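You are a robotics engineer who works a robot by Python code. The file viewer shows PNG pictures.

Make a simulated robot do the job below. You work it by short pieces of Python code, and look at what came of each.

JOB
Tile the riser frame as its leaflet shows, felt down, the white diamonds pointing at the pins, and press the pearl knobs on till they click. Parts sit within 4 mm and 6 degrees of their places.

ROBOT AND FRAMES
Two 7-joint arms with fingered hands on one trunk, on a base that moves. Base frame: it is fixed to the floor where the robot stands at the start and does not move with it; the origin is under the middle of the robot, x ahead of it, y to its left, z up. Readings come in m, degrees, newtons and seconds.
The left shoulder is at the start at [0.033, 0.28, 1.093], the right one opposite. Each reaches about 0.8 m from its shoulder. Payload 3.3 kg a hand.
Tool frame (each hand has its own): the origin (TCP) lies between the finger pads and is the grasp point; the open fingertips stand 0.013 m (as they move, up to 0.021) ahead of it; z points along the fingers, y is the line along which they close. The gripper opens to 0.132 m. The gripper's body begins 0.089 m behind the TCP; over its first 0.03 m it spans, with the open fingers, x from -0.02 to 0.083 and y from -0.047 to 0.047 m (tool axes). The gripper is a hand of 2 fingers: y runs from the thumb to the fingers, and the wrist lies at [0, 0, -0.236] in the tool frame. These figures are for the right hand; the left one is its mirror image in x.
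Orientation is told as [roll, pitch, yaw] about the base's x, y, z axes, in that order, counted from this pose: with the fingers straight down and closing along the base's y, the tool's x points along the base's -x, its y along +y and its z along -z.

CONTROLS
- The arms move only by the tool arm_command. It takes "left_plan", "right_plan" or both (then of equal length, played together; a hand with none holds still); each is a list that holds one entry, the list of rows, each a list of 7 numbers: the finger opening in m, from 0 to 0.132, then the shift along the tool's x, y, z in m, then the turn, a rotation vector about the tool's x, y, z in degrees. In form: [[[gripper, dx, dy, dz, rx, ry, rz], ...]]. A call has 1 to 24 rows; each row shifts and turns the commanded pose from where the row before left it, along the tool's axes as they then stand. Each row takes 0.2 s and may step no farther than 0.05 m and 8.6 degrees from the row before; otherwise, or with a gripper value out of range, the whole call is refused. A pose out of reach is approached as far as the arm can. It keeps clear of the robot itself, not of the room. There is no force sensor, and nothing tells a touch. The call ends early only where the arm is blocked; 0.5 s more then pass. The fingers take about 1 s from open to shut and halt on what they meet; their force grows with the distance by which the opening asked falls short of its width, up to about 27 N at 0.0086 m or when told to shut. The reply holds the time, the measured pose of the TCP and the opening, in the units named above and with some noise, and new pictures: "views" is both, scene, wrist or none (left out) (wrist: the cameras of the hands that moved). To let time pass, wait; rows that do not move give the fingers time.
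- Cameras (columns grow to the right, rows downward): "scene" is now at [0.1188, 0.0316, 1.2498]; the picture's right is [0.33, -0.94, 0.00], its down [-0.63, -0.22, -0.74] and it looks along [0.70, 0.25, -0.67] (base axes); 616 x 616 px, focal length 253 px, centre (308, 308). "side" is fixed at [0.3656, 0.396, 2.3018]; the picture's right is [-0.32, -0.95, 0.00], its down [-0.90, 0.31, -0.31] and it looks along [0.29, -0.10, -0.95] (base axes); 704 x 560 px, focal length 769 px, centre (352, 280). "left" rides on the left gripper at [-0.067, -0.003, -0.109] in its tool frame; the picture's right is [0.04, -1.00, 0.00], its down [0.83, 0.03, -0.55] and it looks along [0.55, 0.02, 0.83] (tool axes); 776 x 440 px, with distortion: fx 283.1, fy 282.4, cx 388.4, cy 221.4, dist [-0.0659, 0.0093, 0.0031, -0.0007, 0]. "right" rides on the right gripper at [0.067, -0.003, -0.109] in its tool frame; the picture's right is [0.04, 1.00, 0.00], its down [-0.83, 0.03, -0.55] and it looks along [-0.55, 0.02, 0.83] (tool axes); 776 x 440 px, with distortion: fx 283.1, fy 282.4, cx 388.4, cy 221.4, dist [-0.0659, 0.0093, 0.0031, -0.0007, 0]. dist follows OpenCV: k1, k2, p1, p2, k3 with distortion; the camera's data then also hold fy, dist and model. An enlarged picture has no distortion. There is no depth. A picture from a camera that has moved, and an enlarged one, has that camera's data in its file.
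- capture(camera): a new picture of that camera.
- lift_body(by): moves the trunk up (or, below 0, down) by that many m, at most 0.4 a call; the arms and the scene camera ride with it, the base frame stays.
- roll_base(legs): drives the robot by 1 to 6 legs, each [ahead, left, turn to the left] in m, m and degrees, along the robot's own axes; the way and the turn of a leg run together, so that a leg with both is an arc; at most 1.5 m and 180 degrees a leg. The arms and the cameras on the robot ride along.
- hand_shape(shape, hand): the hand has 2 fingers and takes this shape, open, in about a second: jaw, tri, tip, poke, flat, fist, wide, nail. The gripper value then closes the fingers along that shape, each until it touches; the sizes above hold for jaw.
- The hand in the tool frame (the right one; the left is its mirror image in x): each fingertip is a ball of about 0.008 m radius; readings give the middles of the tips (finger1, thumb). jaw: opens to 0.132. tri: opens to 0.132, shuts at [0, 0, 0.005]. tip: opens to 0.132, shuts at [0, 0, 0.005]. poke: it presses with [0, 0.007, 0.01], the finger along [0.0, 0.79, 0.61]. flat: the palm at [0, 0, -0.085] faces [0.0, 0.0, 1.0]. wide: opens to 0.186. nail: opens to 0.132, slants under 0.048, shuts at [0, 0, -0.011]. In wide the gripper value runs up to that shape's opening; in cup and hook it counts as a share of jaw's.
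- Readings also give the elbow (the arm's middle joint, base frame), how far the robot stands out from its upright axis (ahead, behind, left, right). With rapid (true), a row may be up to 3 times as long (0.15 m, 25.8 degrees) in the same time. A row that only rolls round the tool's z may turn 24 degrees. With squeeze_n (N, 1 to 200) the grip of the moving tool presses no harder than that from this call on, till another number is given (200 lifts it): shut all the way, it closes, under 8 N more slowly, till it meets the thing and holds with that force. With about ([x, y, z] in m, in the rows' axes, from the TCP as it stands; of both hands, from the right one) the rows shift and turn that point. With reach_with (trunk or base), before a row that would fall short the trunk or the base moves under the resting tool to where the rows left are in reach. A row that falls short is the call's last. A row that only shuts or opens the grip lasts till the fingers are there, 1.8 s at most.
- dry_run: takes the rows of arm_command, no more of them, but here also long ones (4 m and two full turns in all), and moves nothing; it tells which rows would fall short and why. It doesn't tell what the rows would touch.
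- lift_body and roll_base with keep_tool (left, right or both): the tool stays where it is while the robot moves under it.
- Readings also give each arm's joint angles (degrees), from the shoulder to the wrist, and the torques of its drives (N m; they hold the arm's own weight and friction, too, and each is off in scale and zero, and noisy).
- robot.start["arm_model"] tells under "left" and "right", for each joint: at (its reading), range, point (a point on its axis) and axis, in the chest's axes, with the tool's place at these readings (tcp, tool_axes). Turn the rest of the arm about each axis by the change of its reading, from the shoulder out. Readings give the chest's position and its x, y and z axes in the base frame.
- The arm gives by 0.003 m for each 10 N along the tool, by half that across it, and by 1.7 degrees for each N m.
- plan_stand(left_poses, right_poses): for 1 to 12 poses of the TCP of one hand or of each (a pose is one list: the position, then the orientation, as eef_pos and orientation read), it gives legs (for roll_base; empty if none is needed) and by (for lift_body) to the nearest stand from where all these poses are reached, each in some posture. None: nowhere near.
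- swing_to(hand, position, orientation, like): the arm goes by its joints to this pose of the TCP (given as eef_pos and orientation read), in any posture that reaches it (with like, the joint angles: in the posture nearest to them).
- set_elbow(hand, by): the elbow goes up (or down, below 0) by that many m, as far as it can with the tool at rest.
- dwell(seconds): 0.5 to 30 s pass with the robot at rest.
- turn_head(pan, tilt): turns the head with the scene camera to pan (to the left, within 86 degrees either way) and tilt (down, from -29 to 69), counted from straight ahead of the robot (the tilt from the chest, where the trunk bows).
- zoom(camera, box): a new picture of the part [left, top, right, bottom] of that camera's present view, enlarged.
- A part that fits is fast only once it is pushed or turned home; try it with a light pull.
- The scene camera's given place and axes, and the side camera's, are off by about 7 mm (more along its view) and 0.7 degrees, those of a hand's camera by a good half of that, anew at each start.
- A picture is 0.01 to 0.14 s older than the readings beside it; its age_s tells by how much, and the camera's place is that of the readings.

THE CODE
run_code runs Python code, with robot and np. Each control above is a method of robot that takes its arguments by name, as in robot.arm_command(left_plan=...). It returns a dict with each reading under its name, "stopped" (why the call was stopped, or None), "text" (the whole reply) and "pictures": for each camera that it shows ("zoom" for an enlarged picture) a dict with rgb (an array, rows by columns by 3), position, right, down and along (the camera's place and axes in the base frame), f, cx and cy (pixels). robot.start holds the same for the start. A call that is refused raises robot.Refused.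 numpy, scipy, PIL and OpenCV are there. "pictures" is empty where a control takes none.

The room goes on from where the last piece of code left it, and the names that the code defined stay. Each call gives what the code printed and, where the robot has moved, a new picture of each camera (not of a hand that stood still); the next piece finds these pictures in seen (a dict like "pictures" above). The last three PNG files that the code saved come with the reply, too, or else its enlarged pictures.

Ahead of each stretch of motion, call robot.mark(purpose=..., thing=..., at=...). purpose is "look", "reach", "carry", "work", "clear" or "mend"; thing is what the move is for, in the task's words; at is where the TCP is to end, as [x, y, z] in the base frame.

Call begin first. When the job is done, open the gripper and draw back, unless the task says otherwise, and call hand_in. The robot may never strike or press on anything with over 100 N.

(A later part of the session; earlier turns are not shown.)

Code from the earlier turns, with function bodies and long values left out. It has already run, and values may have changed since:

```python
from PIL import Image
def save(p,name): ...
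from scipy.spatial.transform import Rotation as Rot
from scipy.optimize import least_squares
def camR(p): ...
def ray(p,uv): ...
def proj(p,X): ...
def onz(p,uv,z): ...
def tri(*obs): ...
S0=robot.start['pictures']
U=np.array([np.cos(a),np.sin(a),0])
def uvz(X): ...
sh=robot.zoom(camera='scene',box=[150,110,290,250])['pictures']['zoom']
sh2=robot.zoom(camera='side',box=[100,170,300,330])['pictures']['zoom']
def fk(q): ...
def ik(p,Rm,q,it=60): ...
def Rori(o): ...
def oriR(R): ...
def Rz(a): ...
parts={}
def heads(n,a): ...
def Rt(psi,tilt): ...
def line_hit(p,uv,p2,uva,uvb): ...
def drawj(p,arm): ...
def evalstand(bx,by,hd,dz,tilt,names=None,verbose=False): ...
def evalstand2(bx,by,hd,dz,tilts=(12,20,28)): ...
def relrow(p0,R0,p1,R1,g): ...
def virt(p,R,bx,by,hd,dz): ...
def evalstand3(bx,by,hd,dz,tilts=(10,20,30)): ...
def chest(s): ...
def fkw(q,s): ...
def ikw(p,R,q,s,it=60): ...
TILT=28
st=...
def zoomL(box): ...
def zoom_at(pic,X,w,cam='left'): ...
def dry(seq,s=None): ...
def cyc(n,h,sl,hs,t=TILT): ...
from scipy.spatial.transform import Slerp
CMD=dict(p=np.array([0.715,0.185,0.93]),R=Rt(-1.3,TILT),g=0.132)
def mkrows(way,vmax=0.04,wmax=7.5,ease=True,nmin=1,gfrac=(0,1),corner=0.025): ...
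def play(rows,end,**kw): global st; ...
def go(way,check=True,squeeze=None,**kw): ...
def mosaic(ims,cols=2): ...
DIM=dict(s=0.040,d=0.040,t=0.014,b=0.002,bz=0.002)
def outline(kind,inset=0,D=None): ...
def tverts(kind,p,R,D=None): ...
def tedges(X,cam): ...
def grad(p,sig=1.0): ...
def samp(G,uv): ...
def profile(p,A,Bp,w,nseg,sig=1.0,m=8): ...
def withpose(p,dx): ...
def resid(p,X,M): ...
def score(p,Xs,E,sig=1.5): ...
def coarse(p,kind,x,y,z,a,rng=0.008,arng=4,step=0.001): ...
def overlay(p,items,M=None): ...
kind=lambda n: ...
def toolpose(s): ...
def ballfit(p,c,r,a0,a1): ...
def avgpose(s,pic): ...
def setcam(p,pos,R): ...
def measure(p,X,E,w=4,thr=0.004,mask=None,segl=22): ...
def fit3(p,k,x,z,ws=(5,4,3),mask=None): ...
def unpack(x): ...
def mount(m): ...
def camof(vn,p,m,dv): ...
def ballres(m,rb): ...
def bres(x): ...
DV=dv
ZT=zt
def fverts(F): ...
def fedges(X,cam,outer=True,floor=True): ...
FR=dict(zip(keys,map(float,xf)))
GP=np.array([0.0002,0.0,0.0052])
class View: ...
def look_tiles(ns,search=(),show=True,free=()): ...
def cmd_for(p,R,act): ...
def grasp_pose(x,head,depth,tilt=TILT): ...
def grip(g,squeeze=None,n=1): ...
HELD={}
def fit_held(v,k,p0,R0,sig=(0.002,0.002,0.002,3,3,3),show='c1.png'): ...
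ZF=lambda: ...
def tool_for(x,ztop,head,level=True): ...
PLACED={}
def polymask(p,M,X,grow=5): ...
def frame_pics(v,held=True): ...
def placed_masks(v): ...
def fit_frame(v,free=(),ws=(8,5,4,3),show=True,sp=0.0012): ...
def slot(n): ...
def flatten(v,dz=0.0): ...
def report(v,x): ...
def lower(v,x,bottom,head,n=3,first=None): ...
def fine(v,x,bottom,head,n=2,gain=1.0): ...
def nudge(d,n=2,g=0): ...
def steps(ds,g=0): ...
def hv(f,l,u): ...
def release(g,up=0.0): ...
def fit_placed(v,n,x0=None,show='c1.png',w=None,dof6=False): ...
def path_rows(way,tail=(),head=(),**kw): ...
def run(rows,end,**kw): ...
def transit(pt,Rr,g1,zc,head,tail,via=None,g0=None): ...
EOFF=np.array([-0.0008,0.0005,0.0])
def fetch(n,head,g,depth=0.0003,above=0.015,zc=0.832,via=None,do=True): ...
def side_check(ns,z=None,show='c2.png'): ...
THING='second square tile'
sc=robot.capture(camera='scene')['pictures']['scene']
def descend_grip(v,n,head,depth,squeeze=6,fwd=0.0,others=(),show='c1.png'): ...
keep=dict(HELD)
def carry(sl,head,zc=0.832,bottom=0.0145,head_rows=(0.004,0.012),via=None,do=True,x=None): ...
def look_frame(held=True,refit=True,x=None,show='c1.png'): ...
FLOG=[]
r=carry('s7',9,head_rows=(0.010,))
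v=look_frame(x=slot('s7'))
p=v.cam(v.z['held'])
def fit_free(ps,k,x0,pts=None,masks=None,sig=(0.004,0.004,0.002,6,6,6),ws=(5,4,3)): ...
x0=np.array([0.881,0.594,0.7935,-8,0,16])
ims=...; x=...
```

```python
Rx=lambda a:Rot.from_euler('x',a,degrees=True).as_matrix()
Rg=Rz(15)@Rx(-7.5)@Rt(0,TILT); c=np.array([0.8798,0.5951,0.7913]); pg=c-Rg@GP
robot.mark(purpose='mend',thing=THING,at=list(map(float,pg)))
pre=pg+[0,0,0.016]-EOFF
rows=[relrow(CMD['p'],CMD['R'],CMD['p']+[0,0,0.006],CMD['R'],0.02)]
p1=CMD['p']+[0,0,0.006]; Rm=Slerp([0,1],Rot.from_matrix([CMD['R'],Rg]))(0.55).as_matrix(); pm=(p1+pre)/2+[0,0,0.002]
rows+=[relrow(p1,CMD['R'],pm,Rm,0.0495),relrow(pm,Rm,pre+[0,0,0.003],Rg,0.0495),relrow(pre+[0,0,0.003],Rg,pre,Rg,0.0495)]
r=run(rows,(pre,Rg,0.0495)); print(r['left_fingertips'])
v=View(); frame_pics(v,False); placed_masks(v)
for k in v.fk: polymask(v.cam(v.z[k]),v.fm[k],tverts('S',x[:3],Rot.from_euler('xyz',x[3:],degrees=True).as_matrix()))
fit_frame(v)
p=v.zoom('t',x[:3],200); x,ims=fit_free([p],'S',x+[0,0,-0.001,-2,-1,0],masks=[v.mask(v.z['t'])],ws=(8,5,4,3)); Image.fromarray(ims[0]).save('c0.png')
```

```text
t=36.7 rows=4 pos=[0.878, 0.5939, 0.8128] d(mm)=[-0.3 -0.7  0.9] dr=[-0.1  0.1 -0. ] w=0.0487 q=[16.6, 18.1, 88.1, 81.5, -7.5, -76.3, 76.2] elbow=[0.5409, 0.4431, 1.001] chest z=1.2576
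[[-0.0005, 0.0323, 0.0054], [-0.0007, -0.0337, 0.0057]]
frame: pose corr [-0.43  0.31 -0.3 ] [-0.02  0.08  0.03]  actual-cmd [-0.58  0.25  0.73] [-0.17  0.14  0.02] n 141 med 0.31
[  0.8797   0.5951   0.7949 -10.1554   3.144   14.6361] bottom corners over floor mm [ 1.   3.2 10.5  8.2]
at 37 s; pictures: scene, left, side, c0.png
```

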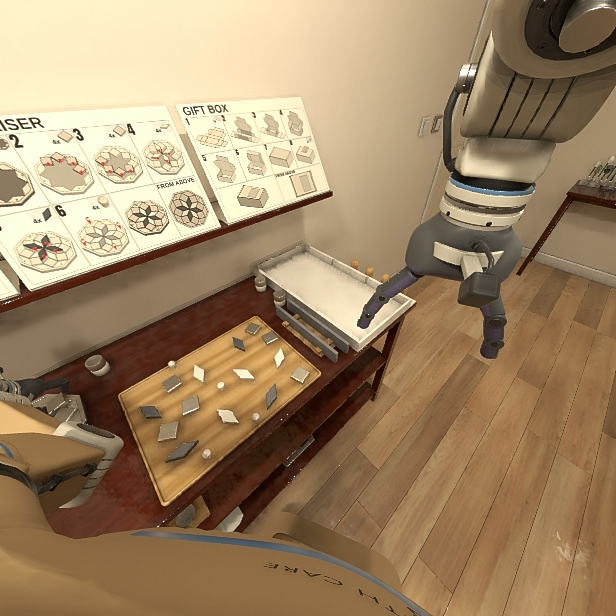

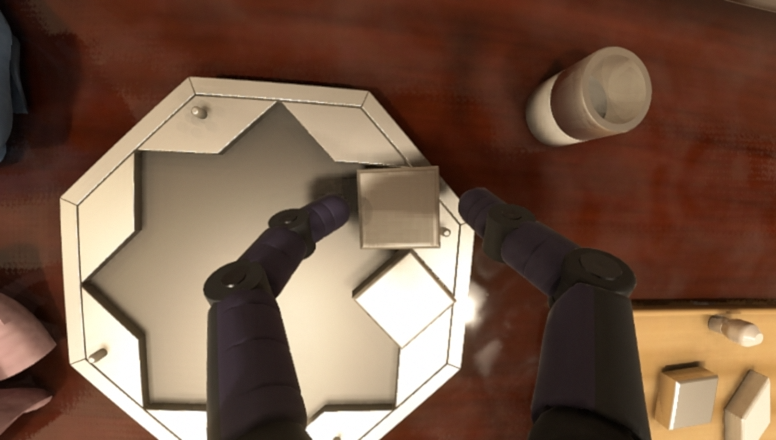

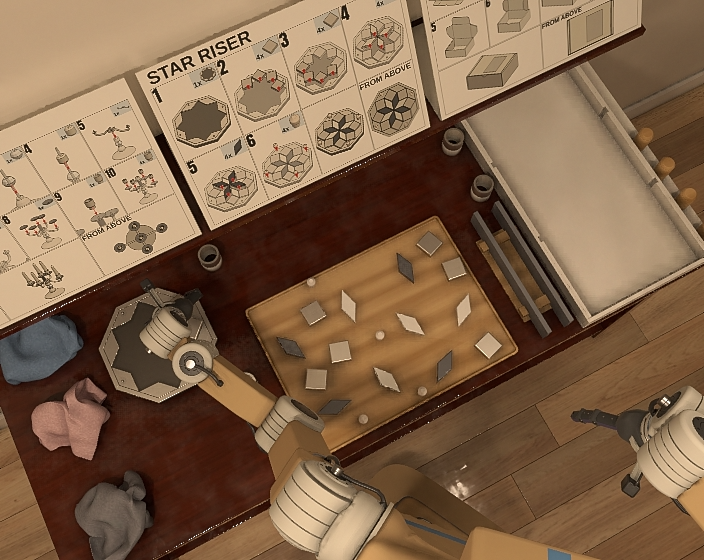

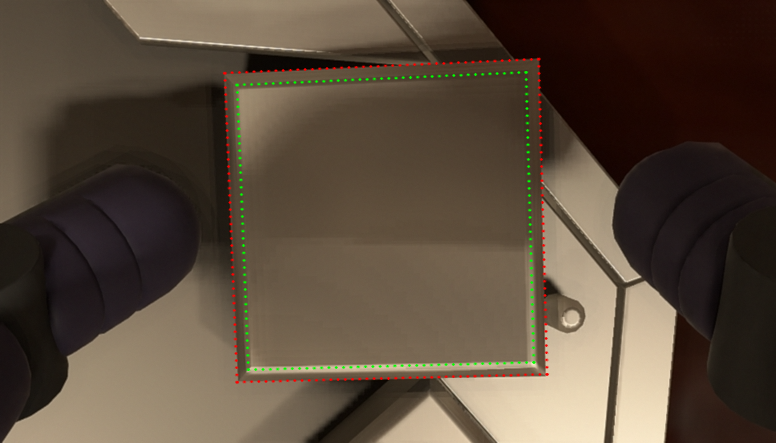

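```python
c=np.array([x[0],x[1]-0.0004,0.7912]); d=c-(v.p+v.R@GP); print(d*1e3); d*=1e3; g=CMD['g']
r=steps([[d[0],d[1],0.45*d[2]],[0,0,0.37*d[2]],[0,0,0.18*d[2]],[0,0,0]],g=g)
r=grip(0,squeeze=8); print(r['left_fingertips'])
v=View(); frame_pics(v,False); placed_masks(v)
for k in v.fk: polymask(v.cam(v.z[k]),v.fm[k],tverts('S',x[:3],Rot.from_euler('xyz',x[3:],degrees=True).as_matrix()),8)
fit_frame(v)
Rw=Rz(9.4)@Rx(-10.5)@Rz(5.3)
fit_held(v,'S',v.R.T@(x[:3]-[0,0,0.001]-v.p),v.R.T@Rw,sig=(0.002,0.002,0.002,3,3,3))
```

```text
[ -0.3238  -0.0887 -16.8255]
t=37.6 rows=4 pos=[0.8782, 0.5933, 0.7958] d(mm)=[ 0.3 -1.2  0.7] dr=[-0.1  0.1 -0.1] w=0.0487 q=[15.1, 18.1, 88.3, 78.1, -10.6, -72.8, 79.4] elbow=[0.5326, 0.4462, 1.0007] chest z=1.2577
t=38.7 rows=1 pos=[0.8783, 0.5936, 0.7958] d(mm)=[ 0.4 -0.9  0.7] dr=[-0.1  0.1  0. ] w=0.0383 q=[15.1, 18.1, 88.3, 78.1, -10.6, -72.8, 79.4] elbow=[0.5326, 0.4462, 1.0007] chest z=1.2577
[[-0.0003, 0.0258, 0.0052], [-0.0003, -0.0271, 0.0035]]
frame: pose corr [-0.32  1.06  0.07] [-0.03  0.04  0.  ]  actual-cmd [-0.17  0.55  0.67] [-0.08  0.22 -0.02] n 136 med 0.47
held: moved [-0.53  0.28  1.05] [ 0.95 -0.48  0.33] | world [0.8792 0.5954 0.7949] rpy [-9.66  0.25 14.95] | balls in tile frame [[1.2, 25.8, -2.7], [0.5, -27.1, -3.1]] n 44 med 0.76
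at 39 s; pictures: scene, left, side, c1.png
```

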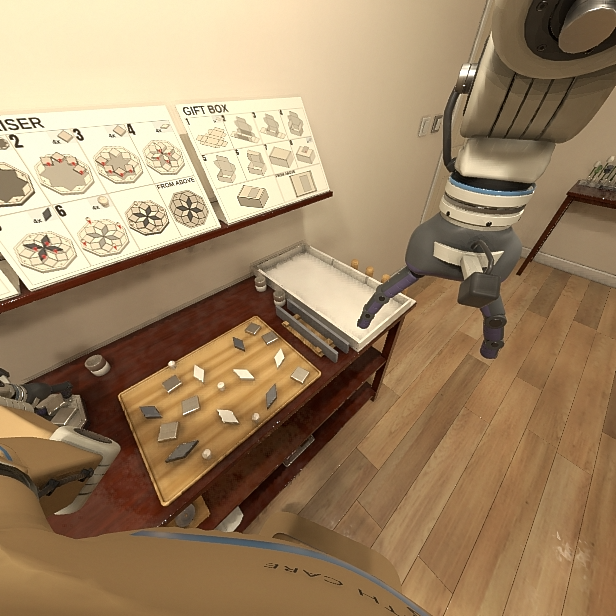

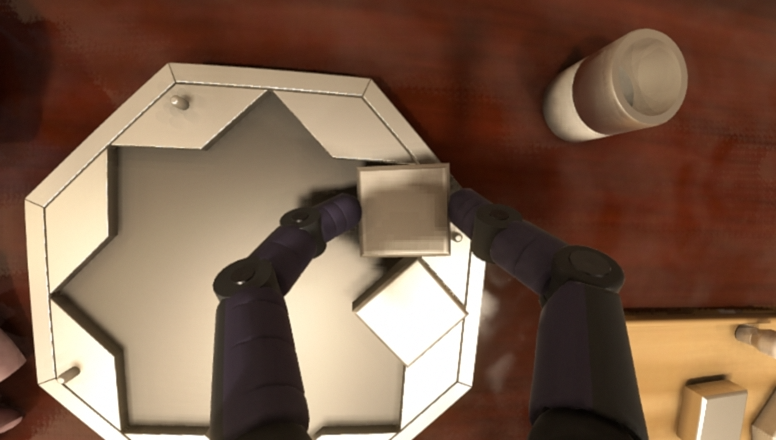

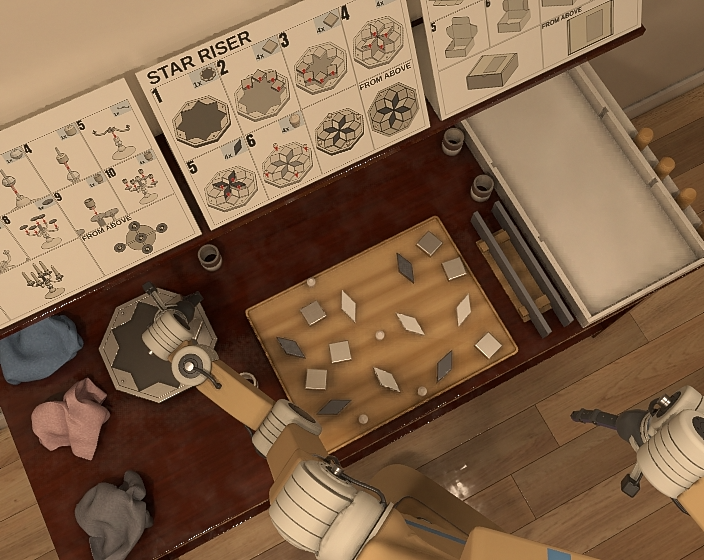

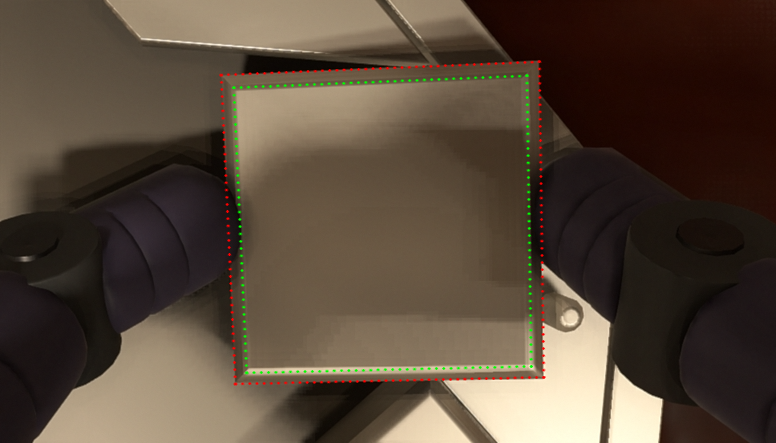

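```python
HELD['p']=HELD['p']-v.R.T@[0,0,0.0009]; HELD['R']=v.R.T@(Rz(9.4)@Rx(-10.0)@Rz(5.5))
pt,Rr=tool_for(slot('s7'),ZF()+0.0140+DIM['t'],9); pc,Rc_=cmd_for(pt,Rr,(v.p,v.R)); print(oriR(Rr),(pc-CMD['p'])*1e3)
sl_=Slerp([0,1],Rot.from_matrix([CMD['R'],Rc_])); p0,R0=CMD['p'],CMD['R']; rows=[]
for q,R in ((p0+[0,0.001,0.007],sl_(0.15).as_matrix()),((p0+pc)/2+[0,0,0.009],sl_(0.65).as_matrix()),(pc+[0,0,0.003],Rc_),(pc,Rc_)):
    rows.append(relrow(p0,R0,q,R,0)); p0,R0=q,R
robot.mark(purpose='mend',thing=THING,at=list(map(float,pt-[0,0,0.008])))
r=run(rows,(pc,Rc_,0))
v=look_frame(x=slot('s7'))
save(zoom_at(sc,v.p,60,'scene'),'c2.png')
```

```text
[  2.7731 -28.7077   8.1071] [-0.4498 12.496   9.2964]
t=39.8 rows=4 pos=[0.8772, 0.605, 0.8044] d(mm)=[-0.3 -2.  -0. ] dr=[-0.1  0.4 -0.1] w=0.0375 q=[8.5, 18.2, 79.1, 81.1, -7.7, -72.2, 79.0] elbow=[0.5187, 0.4678, 0.9955] chest z=1.2577
frame: pose corr [-0.71  1.7   0.11] [0.   0.04 0.1 ]  actual-cmd [-1.63  0.93  0.85] [-0.04  0.49 -0.03] n 123 med 0.32
held: moved [ 0.11 -0.14  0.55] [ 0.07 -0.25  0.11] | world [0.8774 0.6083 0.8041] rpy [0.09 0.   9.44] | balls in tile frame [[1.2, 25.8, -2.2], [1.0, -27.3, -4.6]] n 46 med 0.67
tile-slot mm [-1.35  0.25] in hand axes (fwd,left) [-1.31  0.43] yaw 0.06 bottom over floor 14.17
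at 40 s; pictures: scene, left, side, c1.png, c2.png
```

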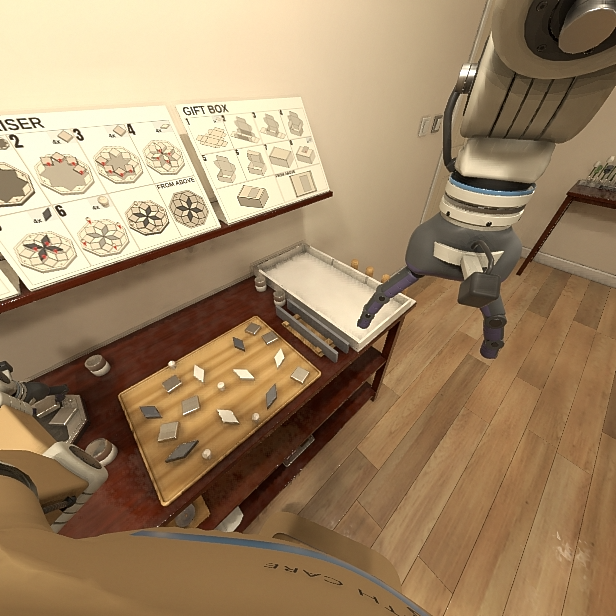

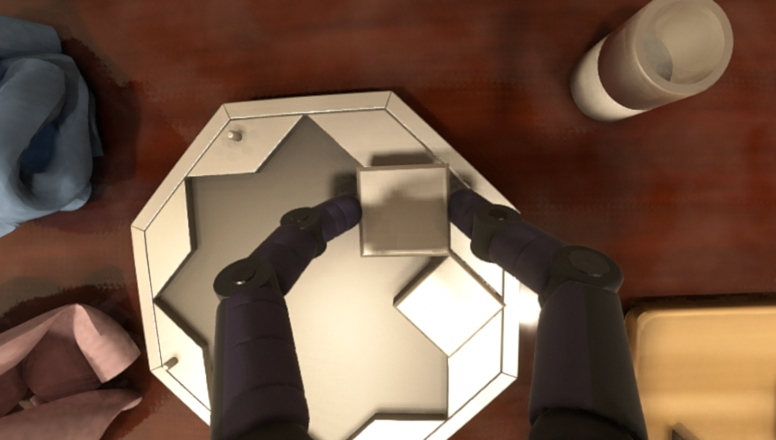

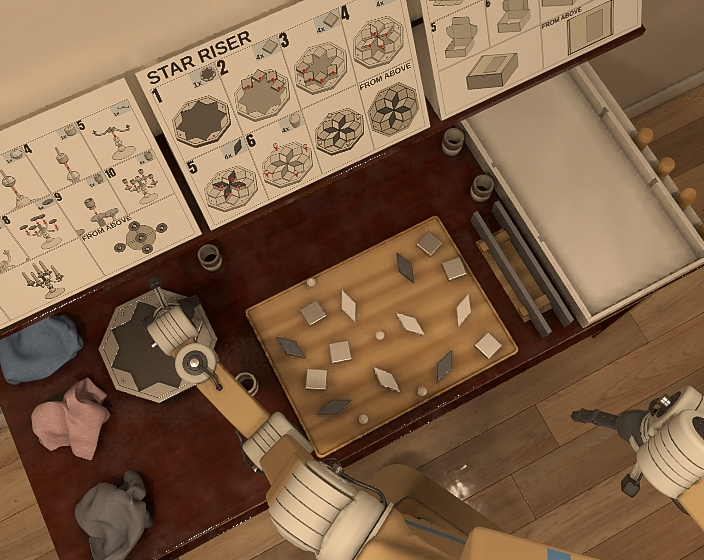

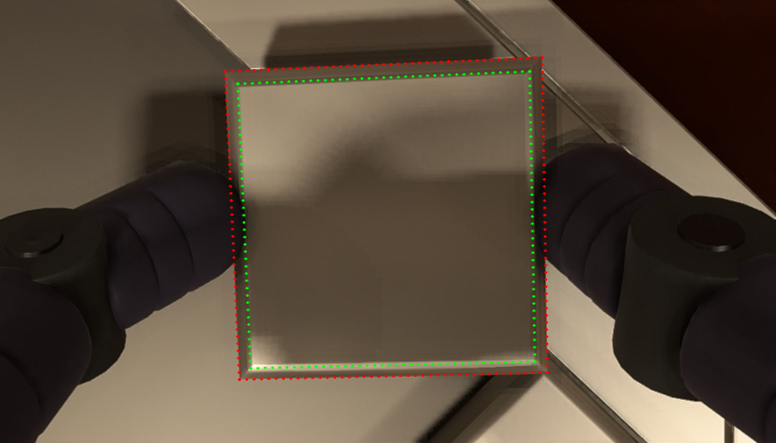

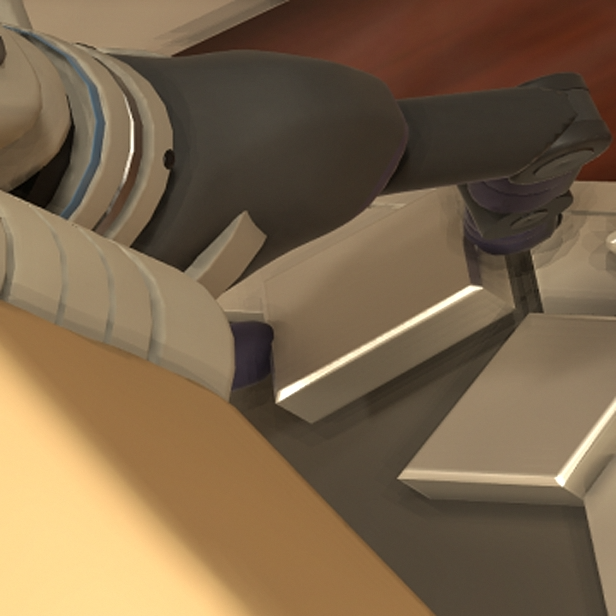

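```python
def nail_room(v,g=0.047):
    """height of the freed fingertips' lowest points (finger, thumb)"""
    h=g/2; T=np.array([[0,h+0.008,0.0054],[0,-h-0.009,0.0057]]); return (v.p+T@v.R.T)[:,2]-[0.0106,0.0118]
def settle(v,x,dz,gain=0.85,bias=(0,0)):
    pw,Rw=v.p+v.R@HELD['p'],v.R@HELD['R']; per=90 if HELD['k']=='S' else 180; e=Rot.from_matrix(Rw).as_euler('xyz',degrees=True)
    da=-((e[2]-x[2]+per/2)%per-per/2); da=da if abs(da)>0.35 else 0
    d=gain*(np.array(x[:2])-pw[:2])+hv(bias[0],bias[1],0)[:2]*1e-3; arm=pw-v.p; R=Rz(da)@CMD['R']; q=CMD['p']+np.r_[d,0]+arm-Rz(da)@arm
    fr=(0.4,0.8,1) if abs(dz)>0.003 else (0.5,1); rows=[]; p0,R0=CMD['p'],CMD['R']
    for f in fr: rows.append(relrow(p0,R0,q+[0,0,f*dz],R,0)); p0,R0=q+[0,0,f*dz],R
    print('ask',(d*1e3).round(2),round(dz*1e3,2),round(da,2)); return play(rows,(p0,R,0))
nr=nail_room(v); print((nr-FR['zr'])*1e3)
r=settle(v,slot('s7'),FR['zr']+0.0005-nr[1])
v=look_frame(x=slot('s7')); print((nail_room(v)-FR['zr'])*1e3)
```

```text
[9.5827 5.3352]
ask [ 1.15 -0.21] -4.84 0
t=40.7 rows=3 pos=[0.879, 0.6065, 0.8008] d(mm)=[ 0.4 -0.3  1.2] dr=[-0.1  0.3 -0. ] w=0.0375 q=[8.5, 18.5, 78.8, 79.8, -7.4, -71.1, 79.0] elbow=[0.5177, 0.4653, 0.9951] chest z=1.2577
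frame: pose corr [-0.63  0.39  0.35] [-0.    0.05  0.01]  actual-cmd [-0.73  0.26  1.46] [-0.14  0.42 -0.02] n 123 med 0.36
held: moved [-0.02 -0.01  0.58] [ 0.07 -0.21  0.06] | world [0.8794 0.6074 0.7999] rpy [-0.07 -0.28  9.51] | balls in tile frame [[1.2, 25.8, -2.2], [1.0, -27.3, -4.7]] n 46 med 0.61
tile-slot mm [ 0.68 -0.65] in hand axes (fwd,left) [ 0.59 -0.74] yaw 0.14 bottom over floor 9.95
[5.3051 1.1769]
at 41 s; pictures: scene, left, side, c1.png
```

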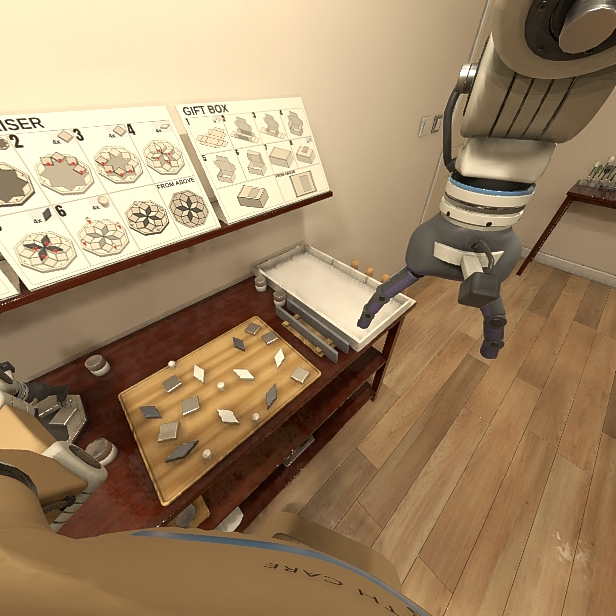

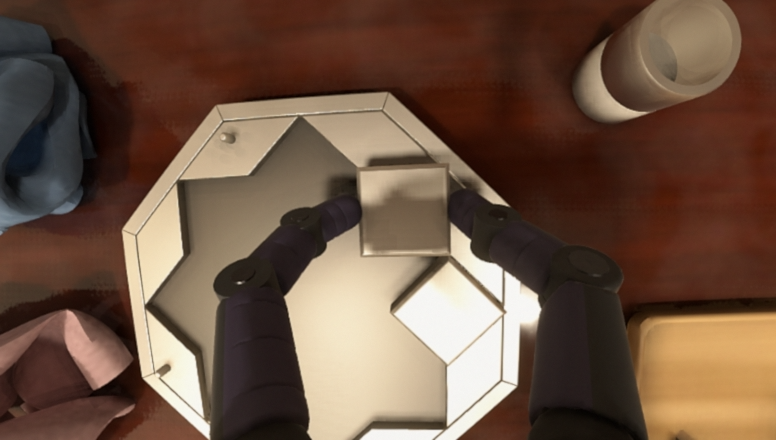

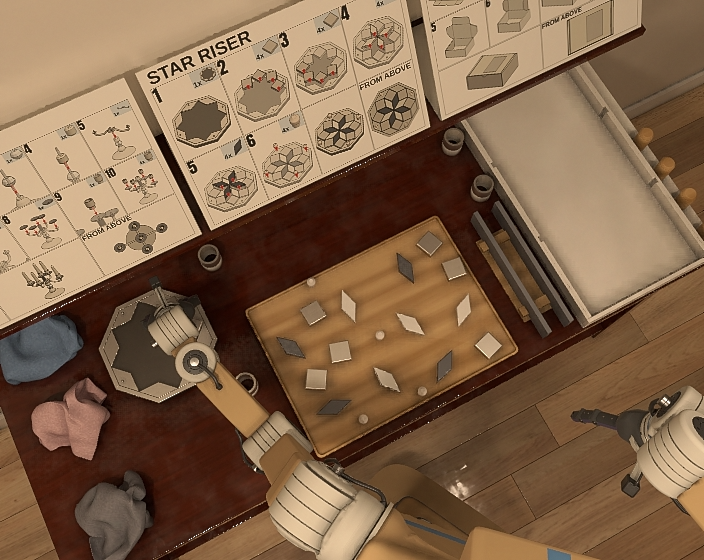

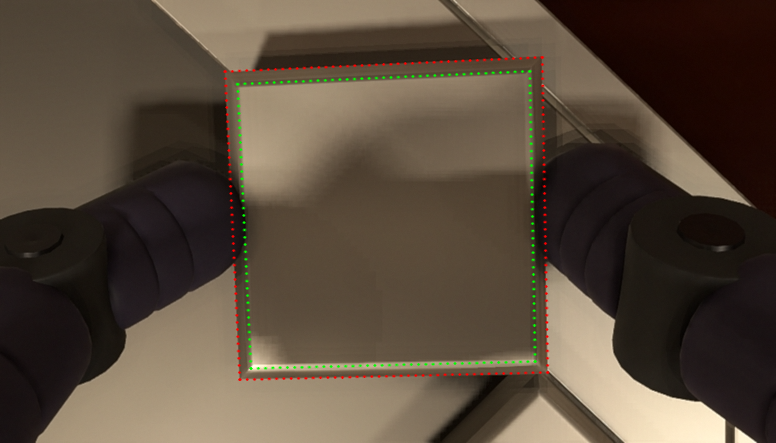

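```python
r=steps([hv(-0.25,0.3,-0.6),hv(0,0,0)])
v=look_frame(x=slot('s7'),refit=False); print((nail_room(v)-FR['zr'])*1e3)
Image.fromarray(v.full0['rgb']).save('c1.png')
```

```text
t=41.1 rows=2 pos=[0.8774, 0.6065, 0.8003] d(mm)=[-0.9 -0.6  1.3] dr=[-0.1  0.3 -0. ] w=0.0375 q=[8.5, 18.5, 79.0, 79.5, -7.5, -70.8, 78.9] elbow=[0.5186, 0.4705, 0.9952] chest z=1.2577
frame: pose corr [ 0.52  0.22 -0.56] [-0.04  0.01  0.02]  actual-cmd [-0.73  1.    0.76] [-0.13  0.42 -0.01] n 121 med 0.32
tile-slot mm [0.39 0.35] in hand axes (fwd,left) [0.44 0.29] yaw 0.14 bottom over floor 8.65
[ 4.0036 -0.1286]
at 41 s; pictures: scene, side, c1.png
```

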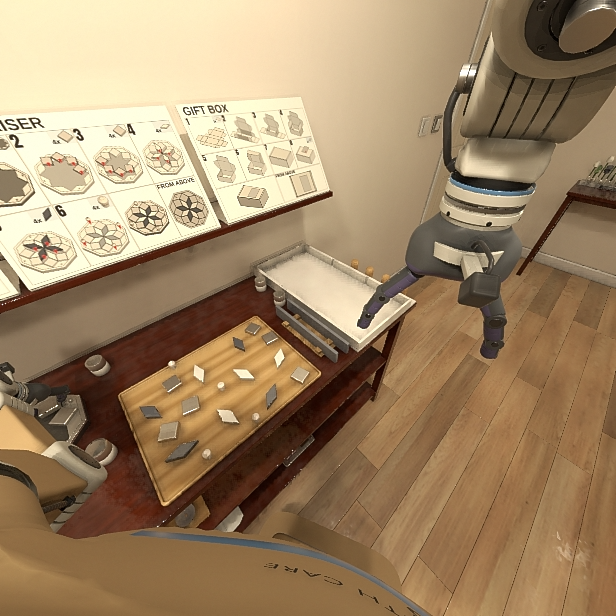

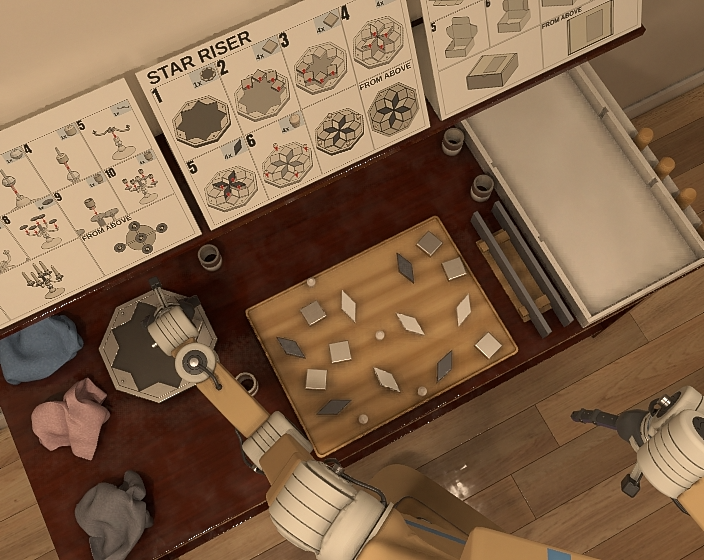

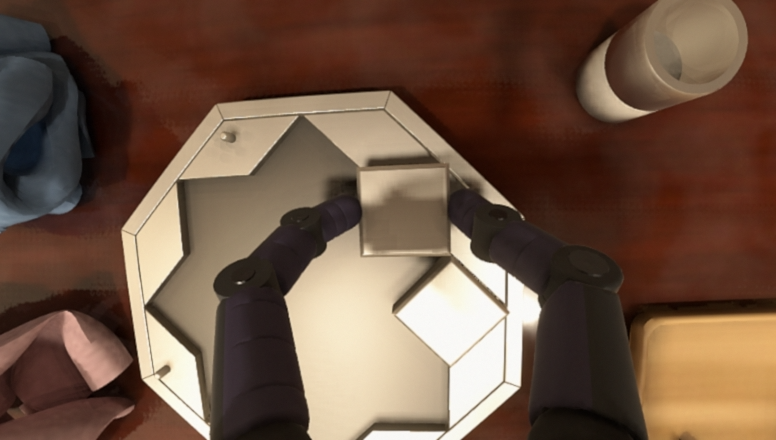

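```python
robot.mark(purpose='clear',thing=THING,at=list(map(float,CMD['p']+[0,0,0.02])))
r=release(0.046); print(r['left_fingertips'])
PLACED['s7']=slot('s7'); v=look_frame(held=False)
PLACED['s7'],im1=fit_placed(v,'s7',dof6=True); PLACED['s6'],im2=fit_placed(v,'s6',PLACED['s6'],show=None)
save(zoom_at(sc,v.p,60,'scene'),'c2.png')
```

```text
t=42.2 rows=1 pos=[0.8774, 0.6065, 0.8006] d(mm)=[-0.9 -0.6  1.6] dr=[-0.1  0.3 -0. ] w=0.045 q=[8.5, 18.5, 79.0, 79.5, -7.5, -70.8, 78.9] elbow=[0.5186, 0.4705, 0.9952] chest z=1.2577
[[0.0006, 0.0294, 0.0045], [0.0006, -0.0308, 0.0053]]
frame: pose corr [ 0.52  0.22 -0.63] [-0.03  0.02  0.03]  actual-cmd [-0.72  0.97  1.  ] [-0.12  0.42  0.  ] n 115 med 0.31
s7 off (radial,ccw) mm [ 0.5  -0.34] yaw -0.22 dz 0.4 tilt [ 0.6 -5.2] n 56 med 0.86
s6 off (radial,ccw) mm [ 0.17 -0.39] yaw -0.69 dz 0.53 tilt [-0.   0.1] n 56 med 0.37
at 42 s; pictures: scene, left, side, c1.png, c2.png
```

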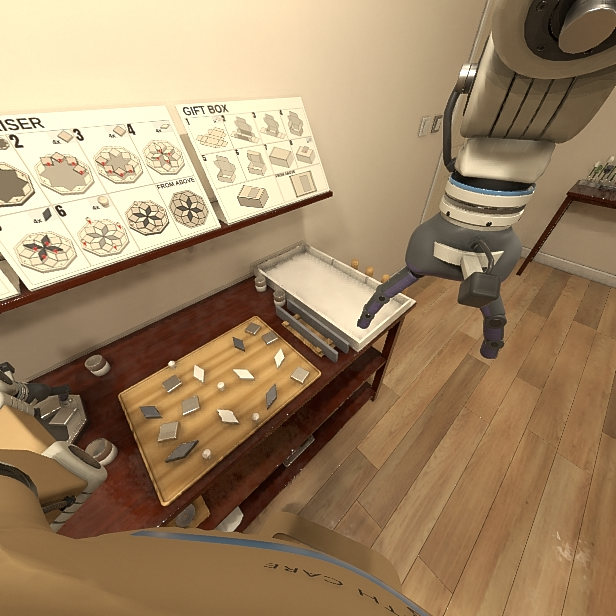

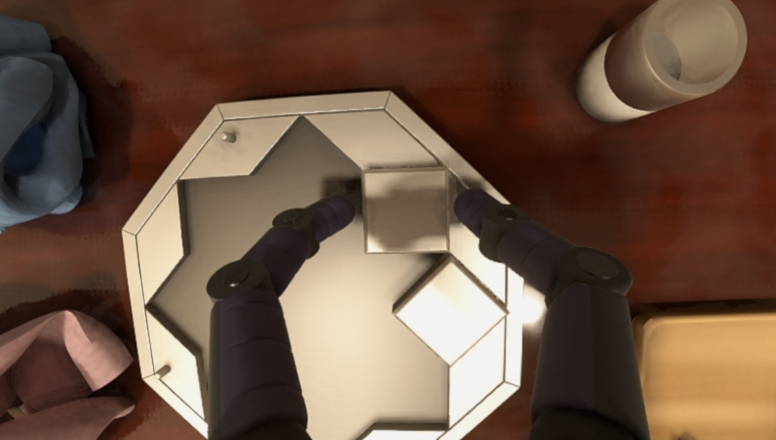

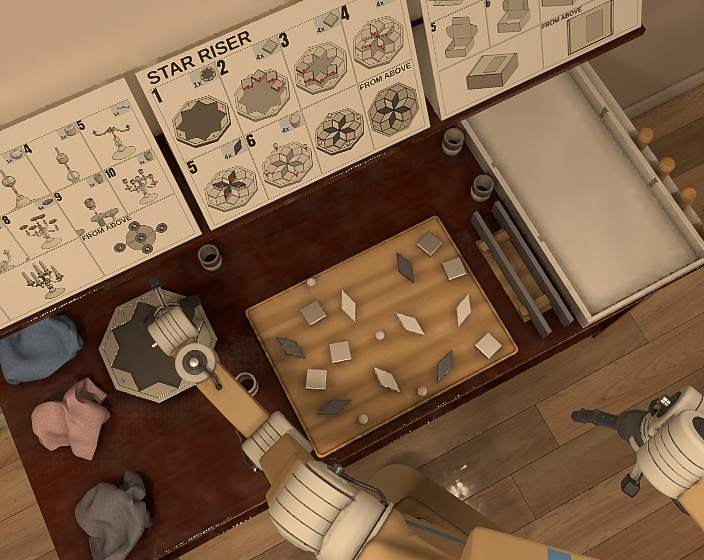

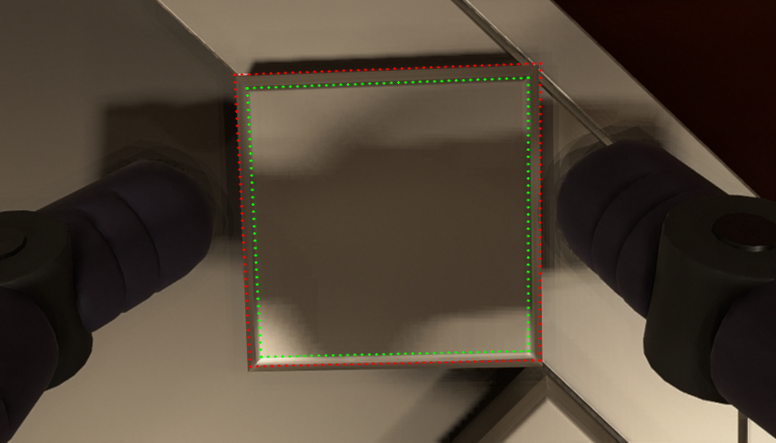

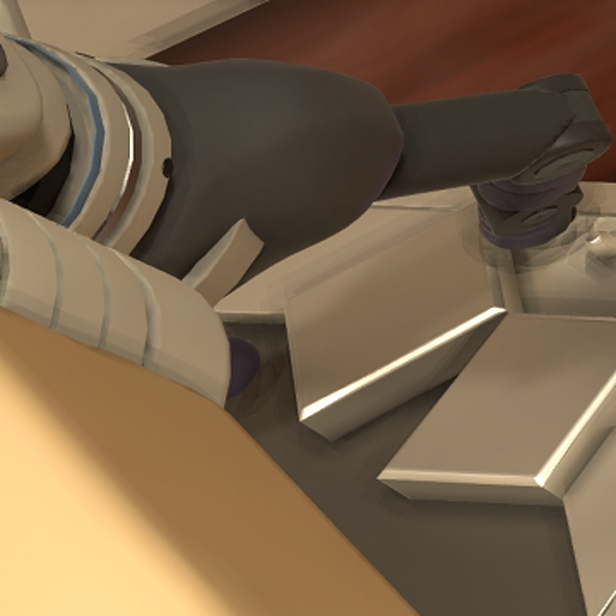

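```python
PLACED['s7'],im1=fit_placed(v,'s7')
def oblique(cam,X,w,ns,refs,show='c2.png',dx0=None):
    """overlay of the level tile models, the camera shifted to fit the reference tiles"""
    full=robot.capture(camera=cam)['pictures'][cam]; dx0=DV.get(cam,np.zeros(6)) if dx0 is None else dx0
    p=withpose(zoom_at(withpose(full,dx0),X,w,cam),dx0); grad(p); zt=ZF()+DIM['t']
    mod=lambda n:tverts(kind(n),np.array([*PLACED[n][:2],zt]),Rz(PLACED[n][2]))
    g=np.arange(-0.005,0.0051,0.0003); C=np.array([i*np.array(p['right'])+j*np.array(p['down']) for i in g for j in g])
    S=sum(score(p,mod(n)[None]+C[:,None],tedges(mod(n),p['position']),1.5) for n in refs); d=C[np.argmax(S)]; print('shift',(d*1e3).round(1))
    im=overlay(p,[(mod(n)+d,[e for e in tedges(mod(n),p['position'])]) for n in ns]); Image.fromarray(mosaic([p['rgb'],im])).save(show)
oblique('scene',[0.86,0.595,0.787],60,['s6','s7'],['s6'])
```

```text
s7 off (radial,ccw) mm [ 0.69 -0.07] yaw -0.17 dz -0.01 tilt [ 0. -0.] n 56 med 0.74
shift [ 0.7  1.9 -0.5]
at 42 s; pictures: c1.png, c2.png
```

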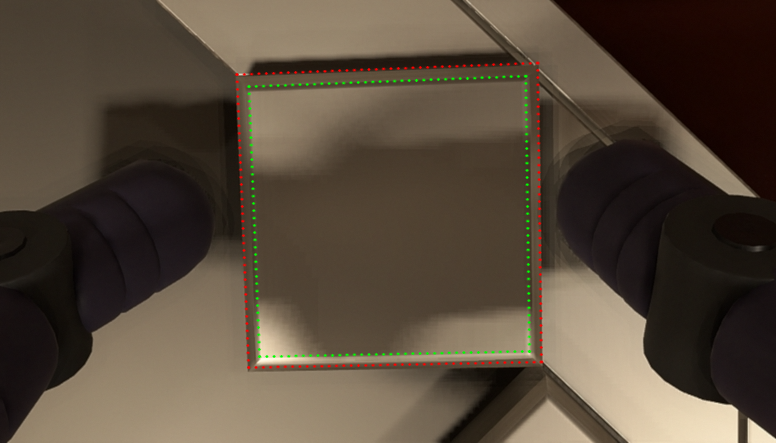

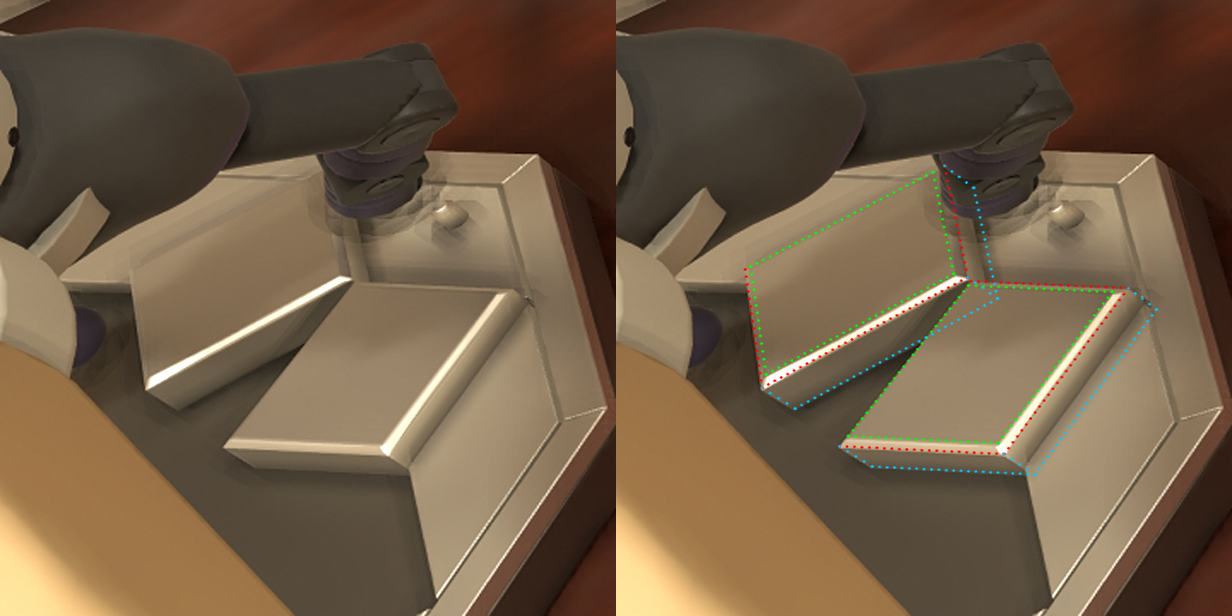

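```python
shc=withpose(sh,DV['scene']); sh2c=withpose(sh2,DV['side'])
X=line_hit(shc,(500,160),sh2c,(2,413),(700,97)); o,d=ray(shc,(500,189)); Xl=o+d*(X@U-o@U)/(d@U); print(uvz(X),uvz(Xl))
SH=(X@U,Xl[2],X[2])
def shelf_clear(q,s=None):
    s=s or st; Rc,pc=chest(s); x,R,P,A=fk(q); out=[]
    for j in (4,5):
        c=Rc@P[0,j]+pc; ax=Rc@A[0,j]; e1=np.cross(ax,[0.3,0.2,1]); e1/=np.linalg.norm(e1); e2=np.cross(ax,e1); t=np.linspace(0,6.28,24)[:,None]
        pts=np.vstack([c+h*ax+r*(np.cos(t)*e1+np.sin(t)*e2) for h,r in ((-0.04,0.036),(0.04,0.036),(0.058,0.012),(-0.058,0.012))])
        out.append(np.hypot(np.maximum(SH[0]-pts@U,0),np.maximum(SH[1]-pts[:,2],0)).min())
    return np.round(out,3)
def track(q,poses,s=None):
    """least-motion guess of the joints along a path"""
    s=s or st; Rc,pc=chest(s); q=np.array([q],float); Q=[]
    for p,R in poses:
        q,err,_=ik((Rc.T@(p-pc))[None],(Rc.T@R)[None],q,9); Q.append(q[0].copy())
    return np.array(Q)
print(shelf_clear(np.array(st['left_joint angles'])))
for sl,h in (('s0',54.4),('s1',9.4),('s2',54.4),('k0',20),('w0',9.4),('w0',54.4),('d0',54.4),('d3',9.4)):
  for z in (0.807,0.822):
    for seed in ([-6,24,37,85,33,-84,128],[8,18,79,80,-7,-71,79]):
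        q=track(seed,[(np.array([*slot(sl)[:2],z]),Rt(h,TILT))]*3)[-1]; print(sl,h,z,q.round(),shelf_clear(q))
o=side_check(['S5'],show=None)
```

```text
[0.9343 0.2994 1.1012] [0.9343 0.3016 1.0846]
[0.135 0.075]
s0 54.4 0.807 [  6.  34.  54.  61.  21. -72. 119.] [0.072 0.038]
s0 54.4 0.807 [ 10.  33.  55.  59.  31. -69. 108.] [0.067 0.04 ]
s0 54.4 0.822 [  5.  34.  54.  64.  21. -75. 119.] [0.069 0.026]
s0 54.4 0.822 [  8.  34.  54.  62.  31. -73. 108.] [0.064 0.025]
s1 9.4 0.807 [  4.  30.  99.  65. -25. -70.  79.] [0.128 0.066]
s1 9.4 0.807 [  7.  30. 100.  66. -18. -71.  70.] [0.127 0.062]
s1 9.4 0.822 [  6.  30. 100.  68. -25. -73.  77.] [0.127 0.056]
s1 9.4 0.822 [  8.  30. 100.  69. -18. -74.  70.] [0.126 0.053]
s2 54.4 0.807 [ -5.  22.  71.  80.  18. -76. 110.] [0.14  0.078]
s2 54.4 0.807 [ -3.  22.  71.  79.  25. -75. 102.] [0.135 0.075]
s2 54.4 0.822 [ -6.  23.  71.  82.  19. -79. 109.] [0.138 0.069]
s2 54.4 0.822 [ -4.  23.  70.  82.  25. -78. 102.] [0.134 0.066]
k0 20 0.807 [  5.  36.  84.  55. -12. -63.  89.] [0.082 0.041]
k0 20 0.807 [  8.  35.  86.  56.  -4. -64.  80.] [0.08  0.036]
k0 20 0.822 [  5.  35.  85.  59. -11. -67.  88.] [0.08  0.028]
k0 20 0.822 [  8.  35.  86.  59.  -4. -67.  80.] [0.078 0.023]
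w0 9.4 0.807 [  7.  24.  95.  75. -24. -73.  81.] [0.144 0.078]
w0 9.4 0.807 [  9.  23.  96.  76. -17. -74.  72.] [0.143 0.073]
w0 9.4 0.822 [  9.  24.  96.  78. -23. -76.  79.] [0.143 0.069]
w0 9.4 0.822 [ 10.  23.  96.  79. -18. -77.  72.] [0.142 0.066]
w0 54.4 0.807 [ -1.  28.  58.  73.  22. -76. 117.] [0.107 0.057]
w0 54.4 0.807 [  2.  27.  58.  71.  32. -74. 106.] [0.102 0.051]
w0 54.4 0.822 [ -2.  28.  58.  76.  23. -79. 117.] [0.105 0.045]
w0 54.4 0.822 [  1.  28.  57.  74.  32. -78. 107.] [0.1  0.04]
d0 54.4 0.807 [ -4.  24.  63.  78.  21. -77. 114.] [0.128 0.069]
d0 54.4 0.807 [ -1.  24.  63.  77.  30. -76. 105.] [0.123 0.064]
d0 54.4 0.822 [ -5.  25.  62.  81.  22. -80. 114.] [0.126 0.059]
d0 54.4 0.822 [ -3.  25.  62.  80.  30. -79. 106.] [0.121 0.055]
d3 9.4 0.807 [  8.  20.  90.  79. -22. -74.  83.] [0.145 0.079]
d3 9.4 0.807 [ 10.  20.  90.  80. -14. -74.  75.] [0.144 0.075]
d3 9.4 0.822 [ 10.  20.  91.  82. -20. -77.  81.] [0.144 0.071]
d3 9.4 0.822 [ 11.  20.  91.  83. -15. -78.  75.] [0.143 0.067]
side: S5 [ 0.7853  0.3329 13.1488] [-0.04  0.16  0.13] n 43 med 0.32
at 42 s; pictures: 320_zoom.png
```

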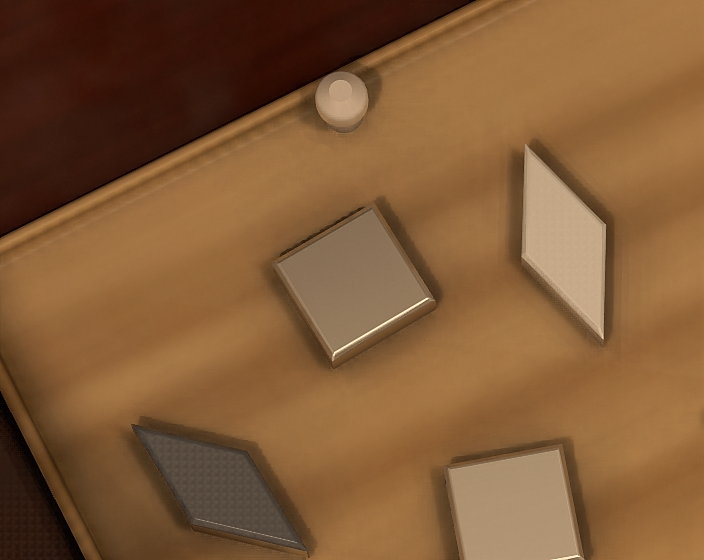

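```python
THING='third square tile'; EOFF=np.array([-0.0005,0.0006,0.0003])
def pick(n,head,others,via=None,zc=0.828,depth=0.0019,g=None,fwd=0.0):
    global v
    g=g or (0.052 if n[0]=='S' else 0.039)
    fetch(n,head,g,depth=depth,zc=zc,via=via)
    x0=np.array(parts[n]); v=look_tiles([n]+others,free=[n],show=True); x=v.tiles[n]
    rr=resid(v.cam(v.z[n]),tverts(kind(n),np.array([x[0],x[1],ZT]),Rz(x[2])),v.P[n][1])
    if np.linalg.norm(x[:2]-x0[:2])>0.0015 or np.median(abs(rr))>1.1 or len(rr)<30: print('NOT AS MAPPED, stopped above it'); return False
    v=descend_grip(v,n,head+x[2]-x0[2],depth,squeeze=8,fwd=fwd,others=others); return True
pick('S5',parts['S5'][2],['W1','D2','S6'])
```

```text
t=45.3 rows=13 pos=[0.7823, 0.3316, 0.7957] d(mm)=[-1.3  0.  -0.6] dr=[-0.   0.1 -0.2] w=0.0512 q=[-5.7, 24.0, 1.4, 103.1, 28.4, -85.6, 131.0] elbow=[0.4964, 0.502, 0.9938] chest z=1.2571
pose corr [-0.34  0.15 -0.04] [-0.    0.07  0.02]  actual-cmd [-1.4   0.21 -0.25] [-0.03  0.15 -0.15]
  S5 [ 0.7851  0.3329 13.0916] vs map [-0.18  0.16  0.08] n 56 med 0.89
  W1 [0.7761 0.2594 2.744 ] vs map [-0.09  0.1  -0.12] n 25 med 0.3
  D2 [ 0.7306  0.3979 35.6147] vs map [ 0.06 -0.29 -0.06] n 5 med 0.39
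  S6 [ 0.6906  0.3058 -7.8062] vs map [0.1  0.08 0.01] n 74 med 0.25
t=47.3 rows=5 pos=[0.7829, 0.3316, 0.7828] d(mm)=[-1.4 -0.5  0.9] dr=[-0.2 -0.  -0.1] w=0.0381 q=[-5.6, 22.3, 2.3, 100.5, 28.0, -82.6, 130.2] elbow=[0.4871, 0.4986, 0.9901] chest z=1.2571
[[0.0002, 0.0269, 0.0054], [0.0005, -0.0267, 0.0039]]
pose corr [0.41 1.05 0.23] [ 0.01 -0.03 -0.09]  actual-cmd [-1.43  0.36  1.28] [-0.12  0.05 -0.22]
  W1 [0.7785 0.26   2.9335] vs map [2.29 0.72 0.07] n 20 med 0.78
  D2 [ 0.7303  0.3977 35.5981] vs map [-0.17 -0.47 -0.08] n 19 med 0.54
  S6 [ 0.6901  0.3055 -7.8898] vs map [-0.36 -0.18 -0.08] n 71 med 0.43
held: moved [-0.71  0.49  0.55] [-0.04 -0.06 -0.32] | world [0.7844 0.3333 0.7794] rpy [-0.06 -0.05 12.77] | balls in tile frame [[0.7, 26.4, -1.1], [-0.3, -27.2, 0.1]] n 46 med 0.72
ball depth under top mm [ 0.59 -0.69]
at 47 s; pictures: scene, left, side, c0.png, c1.png
```

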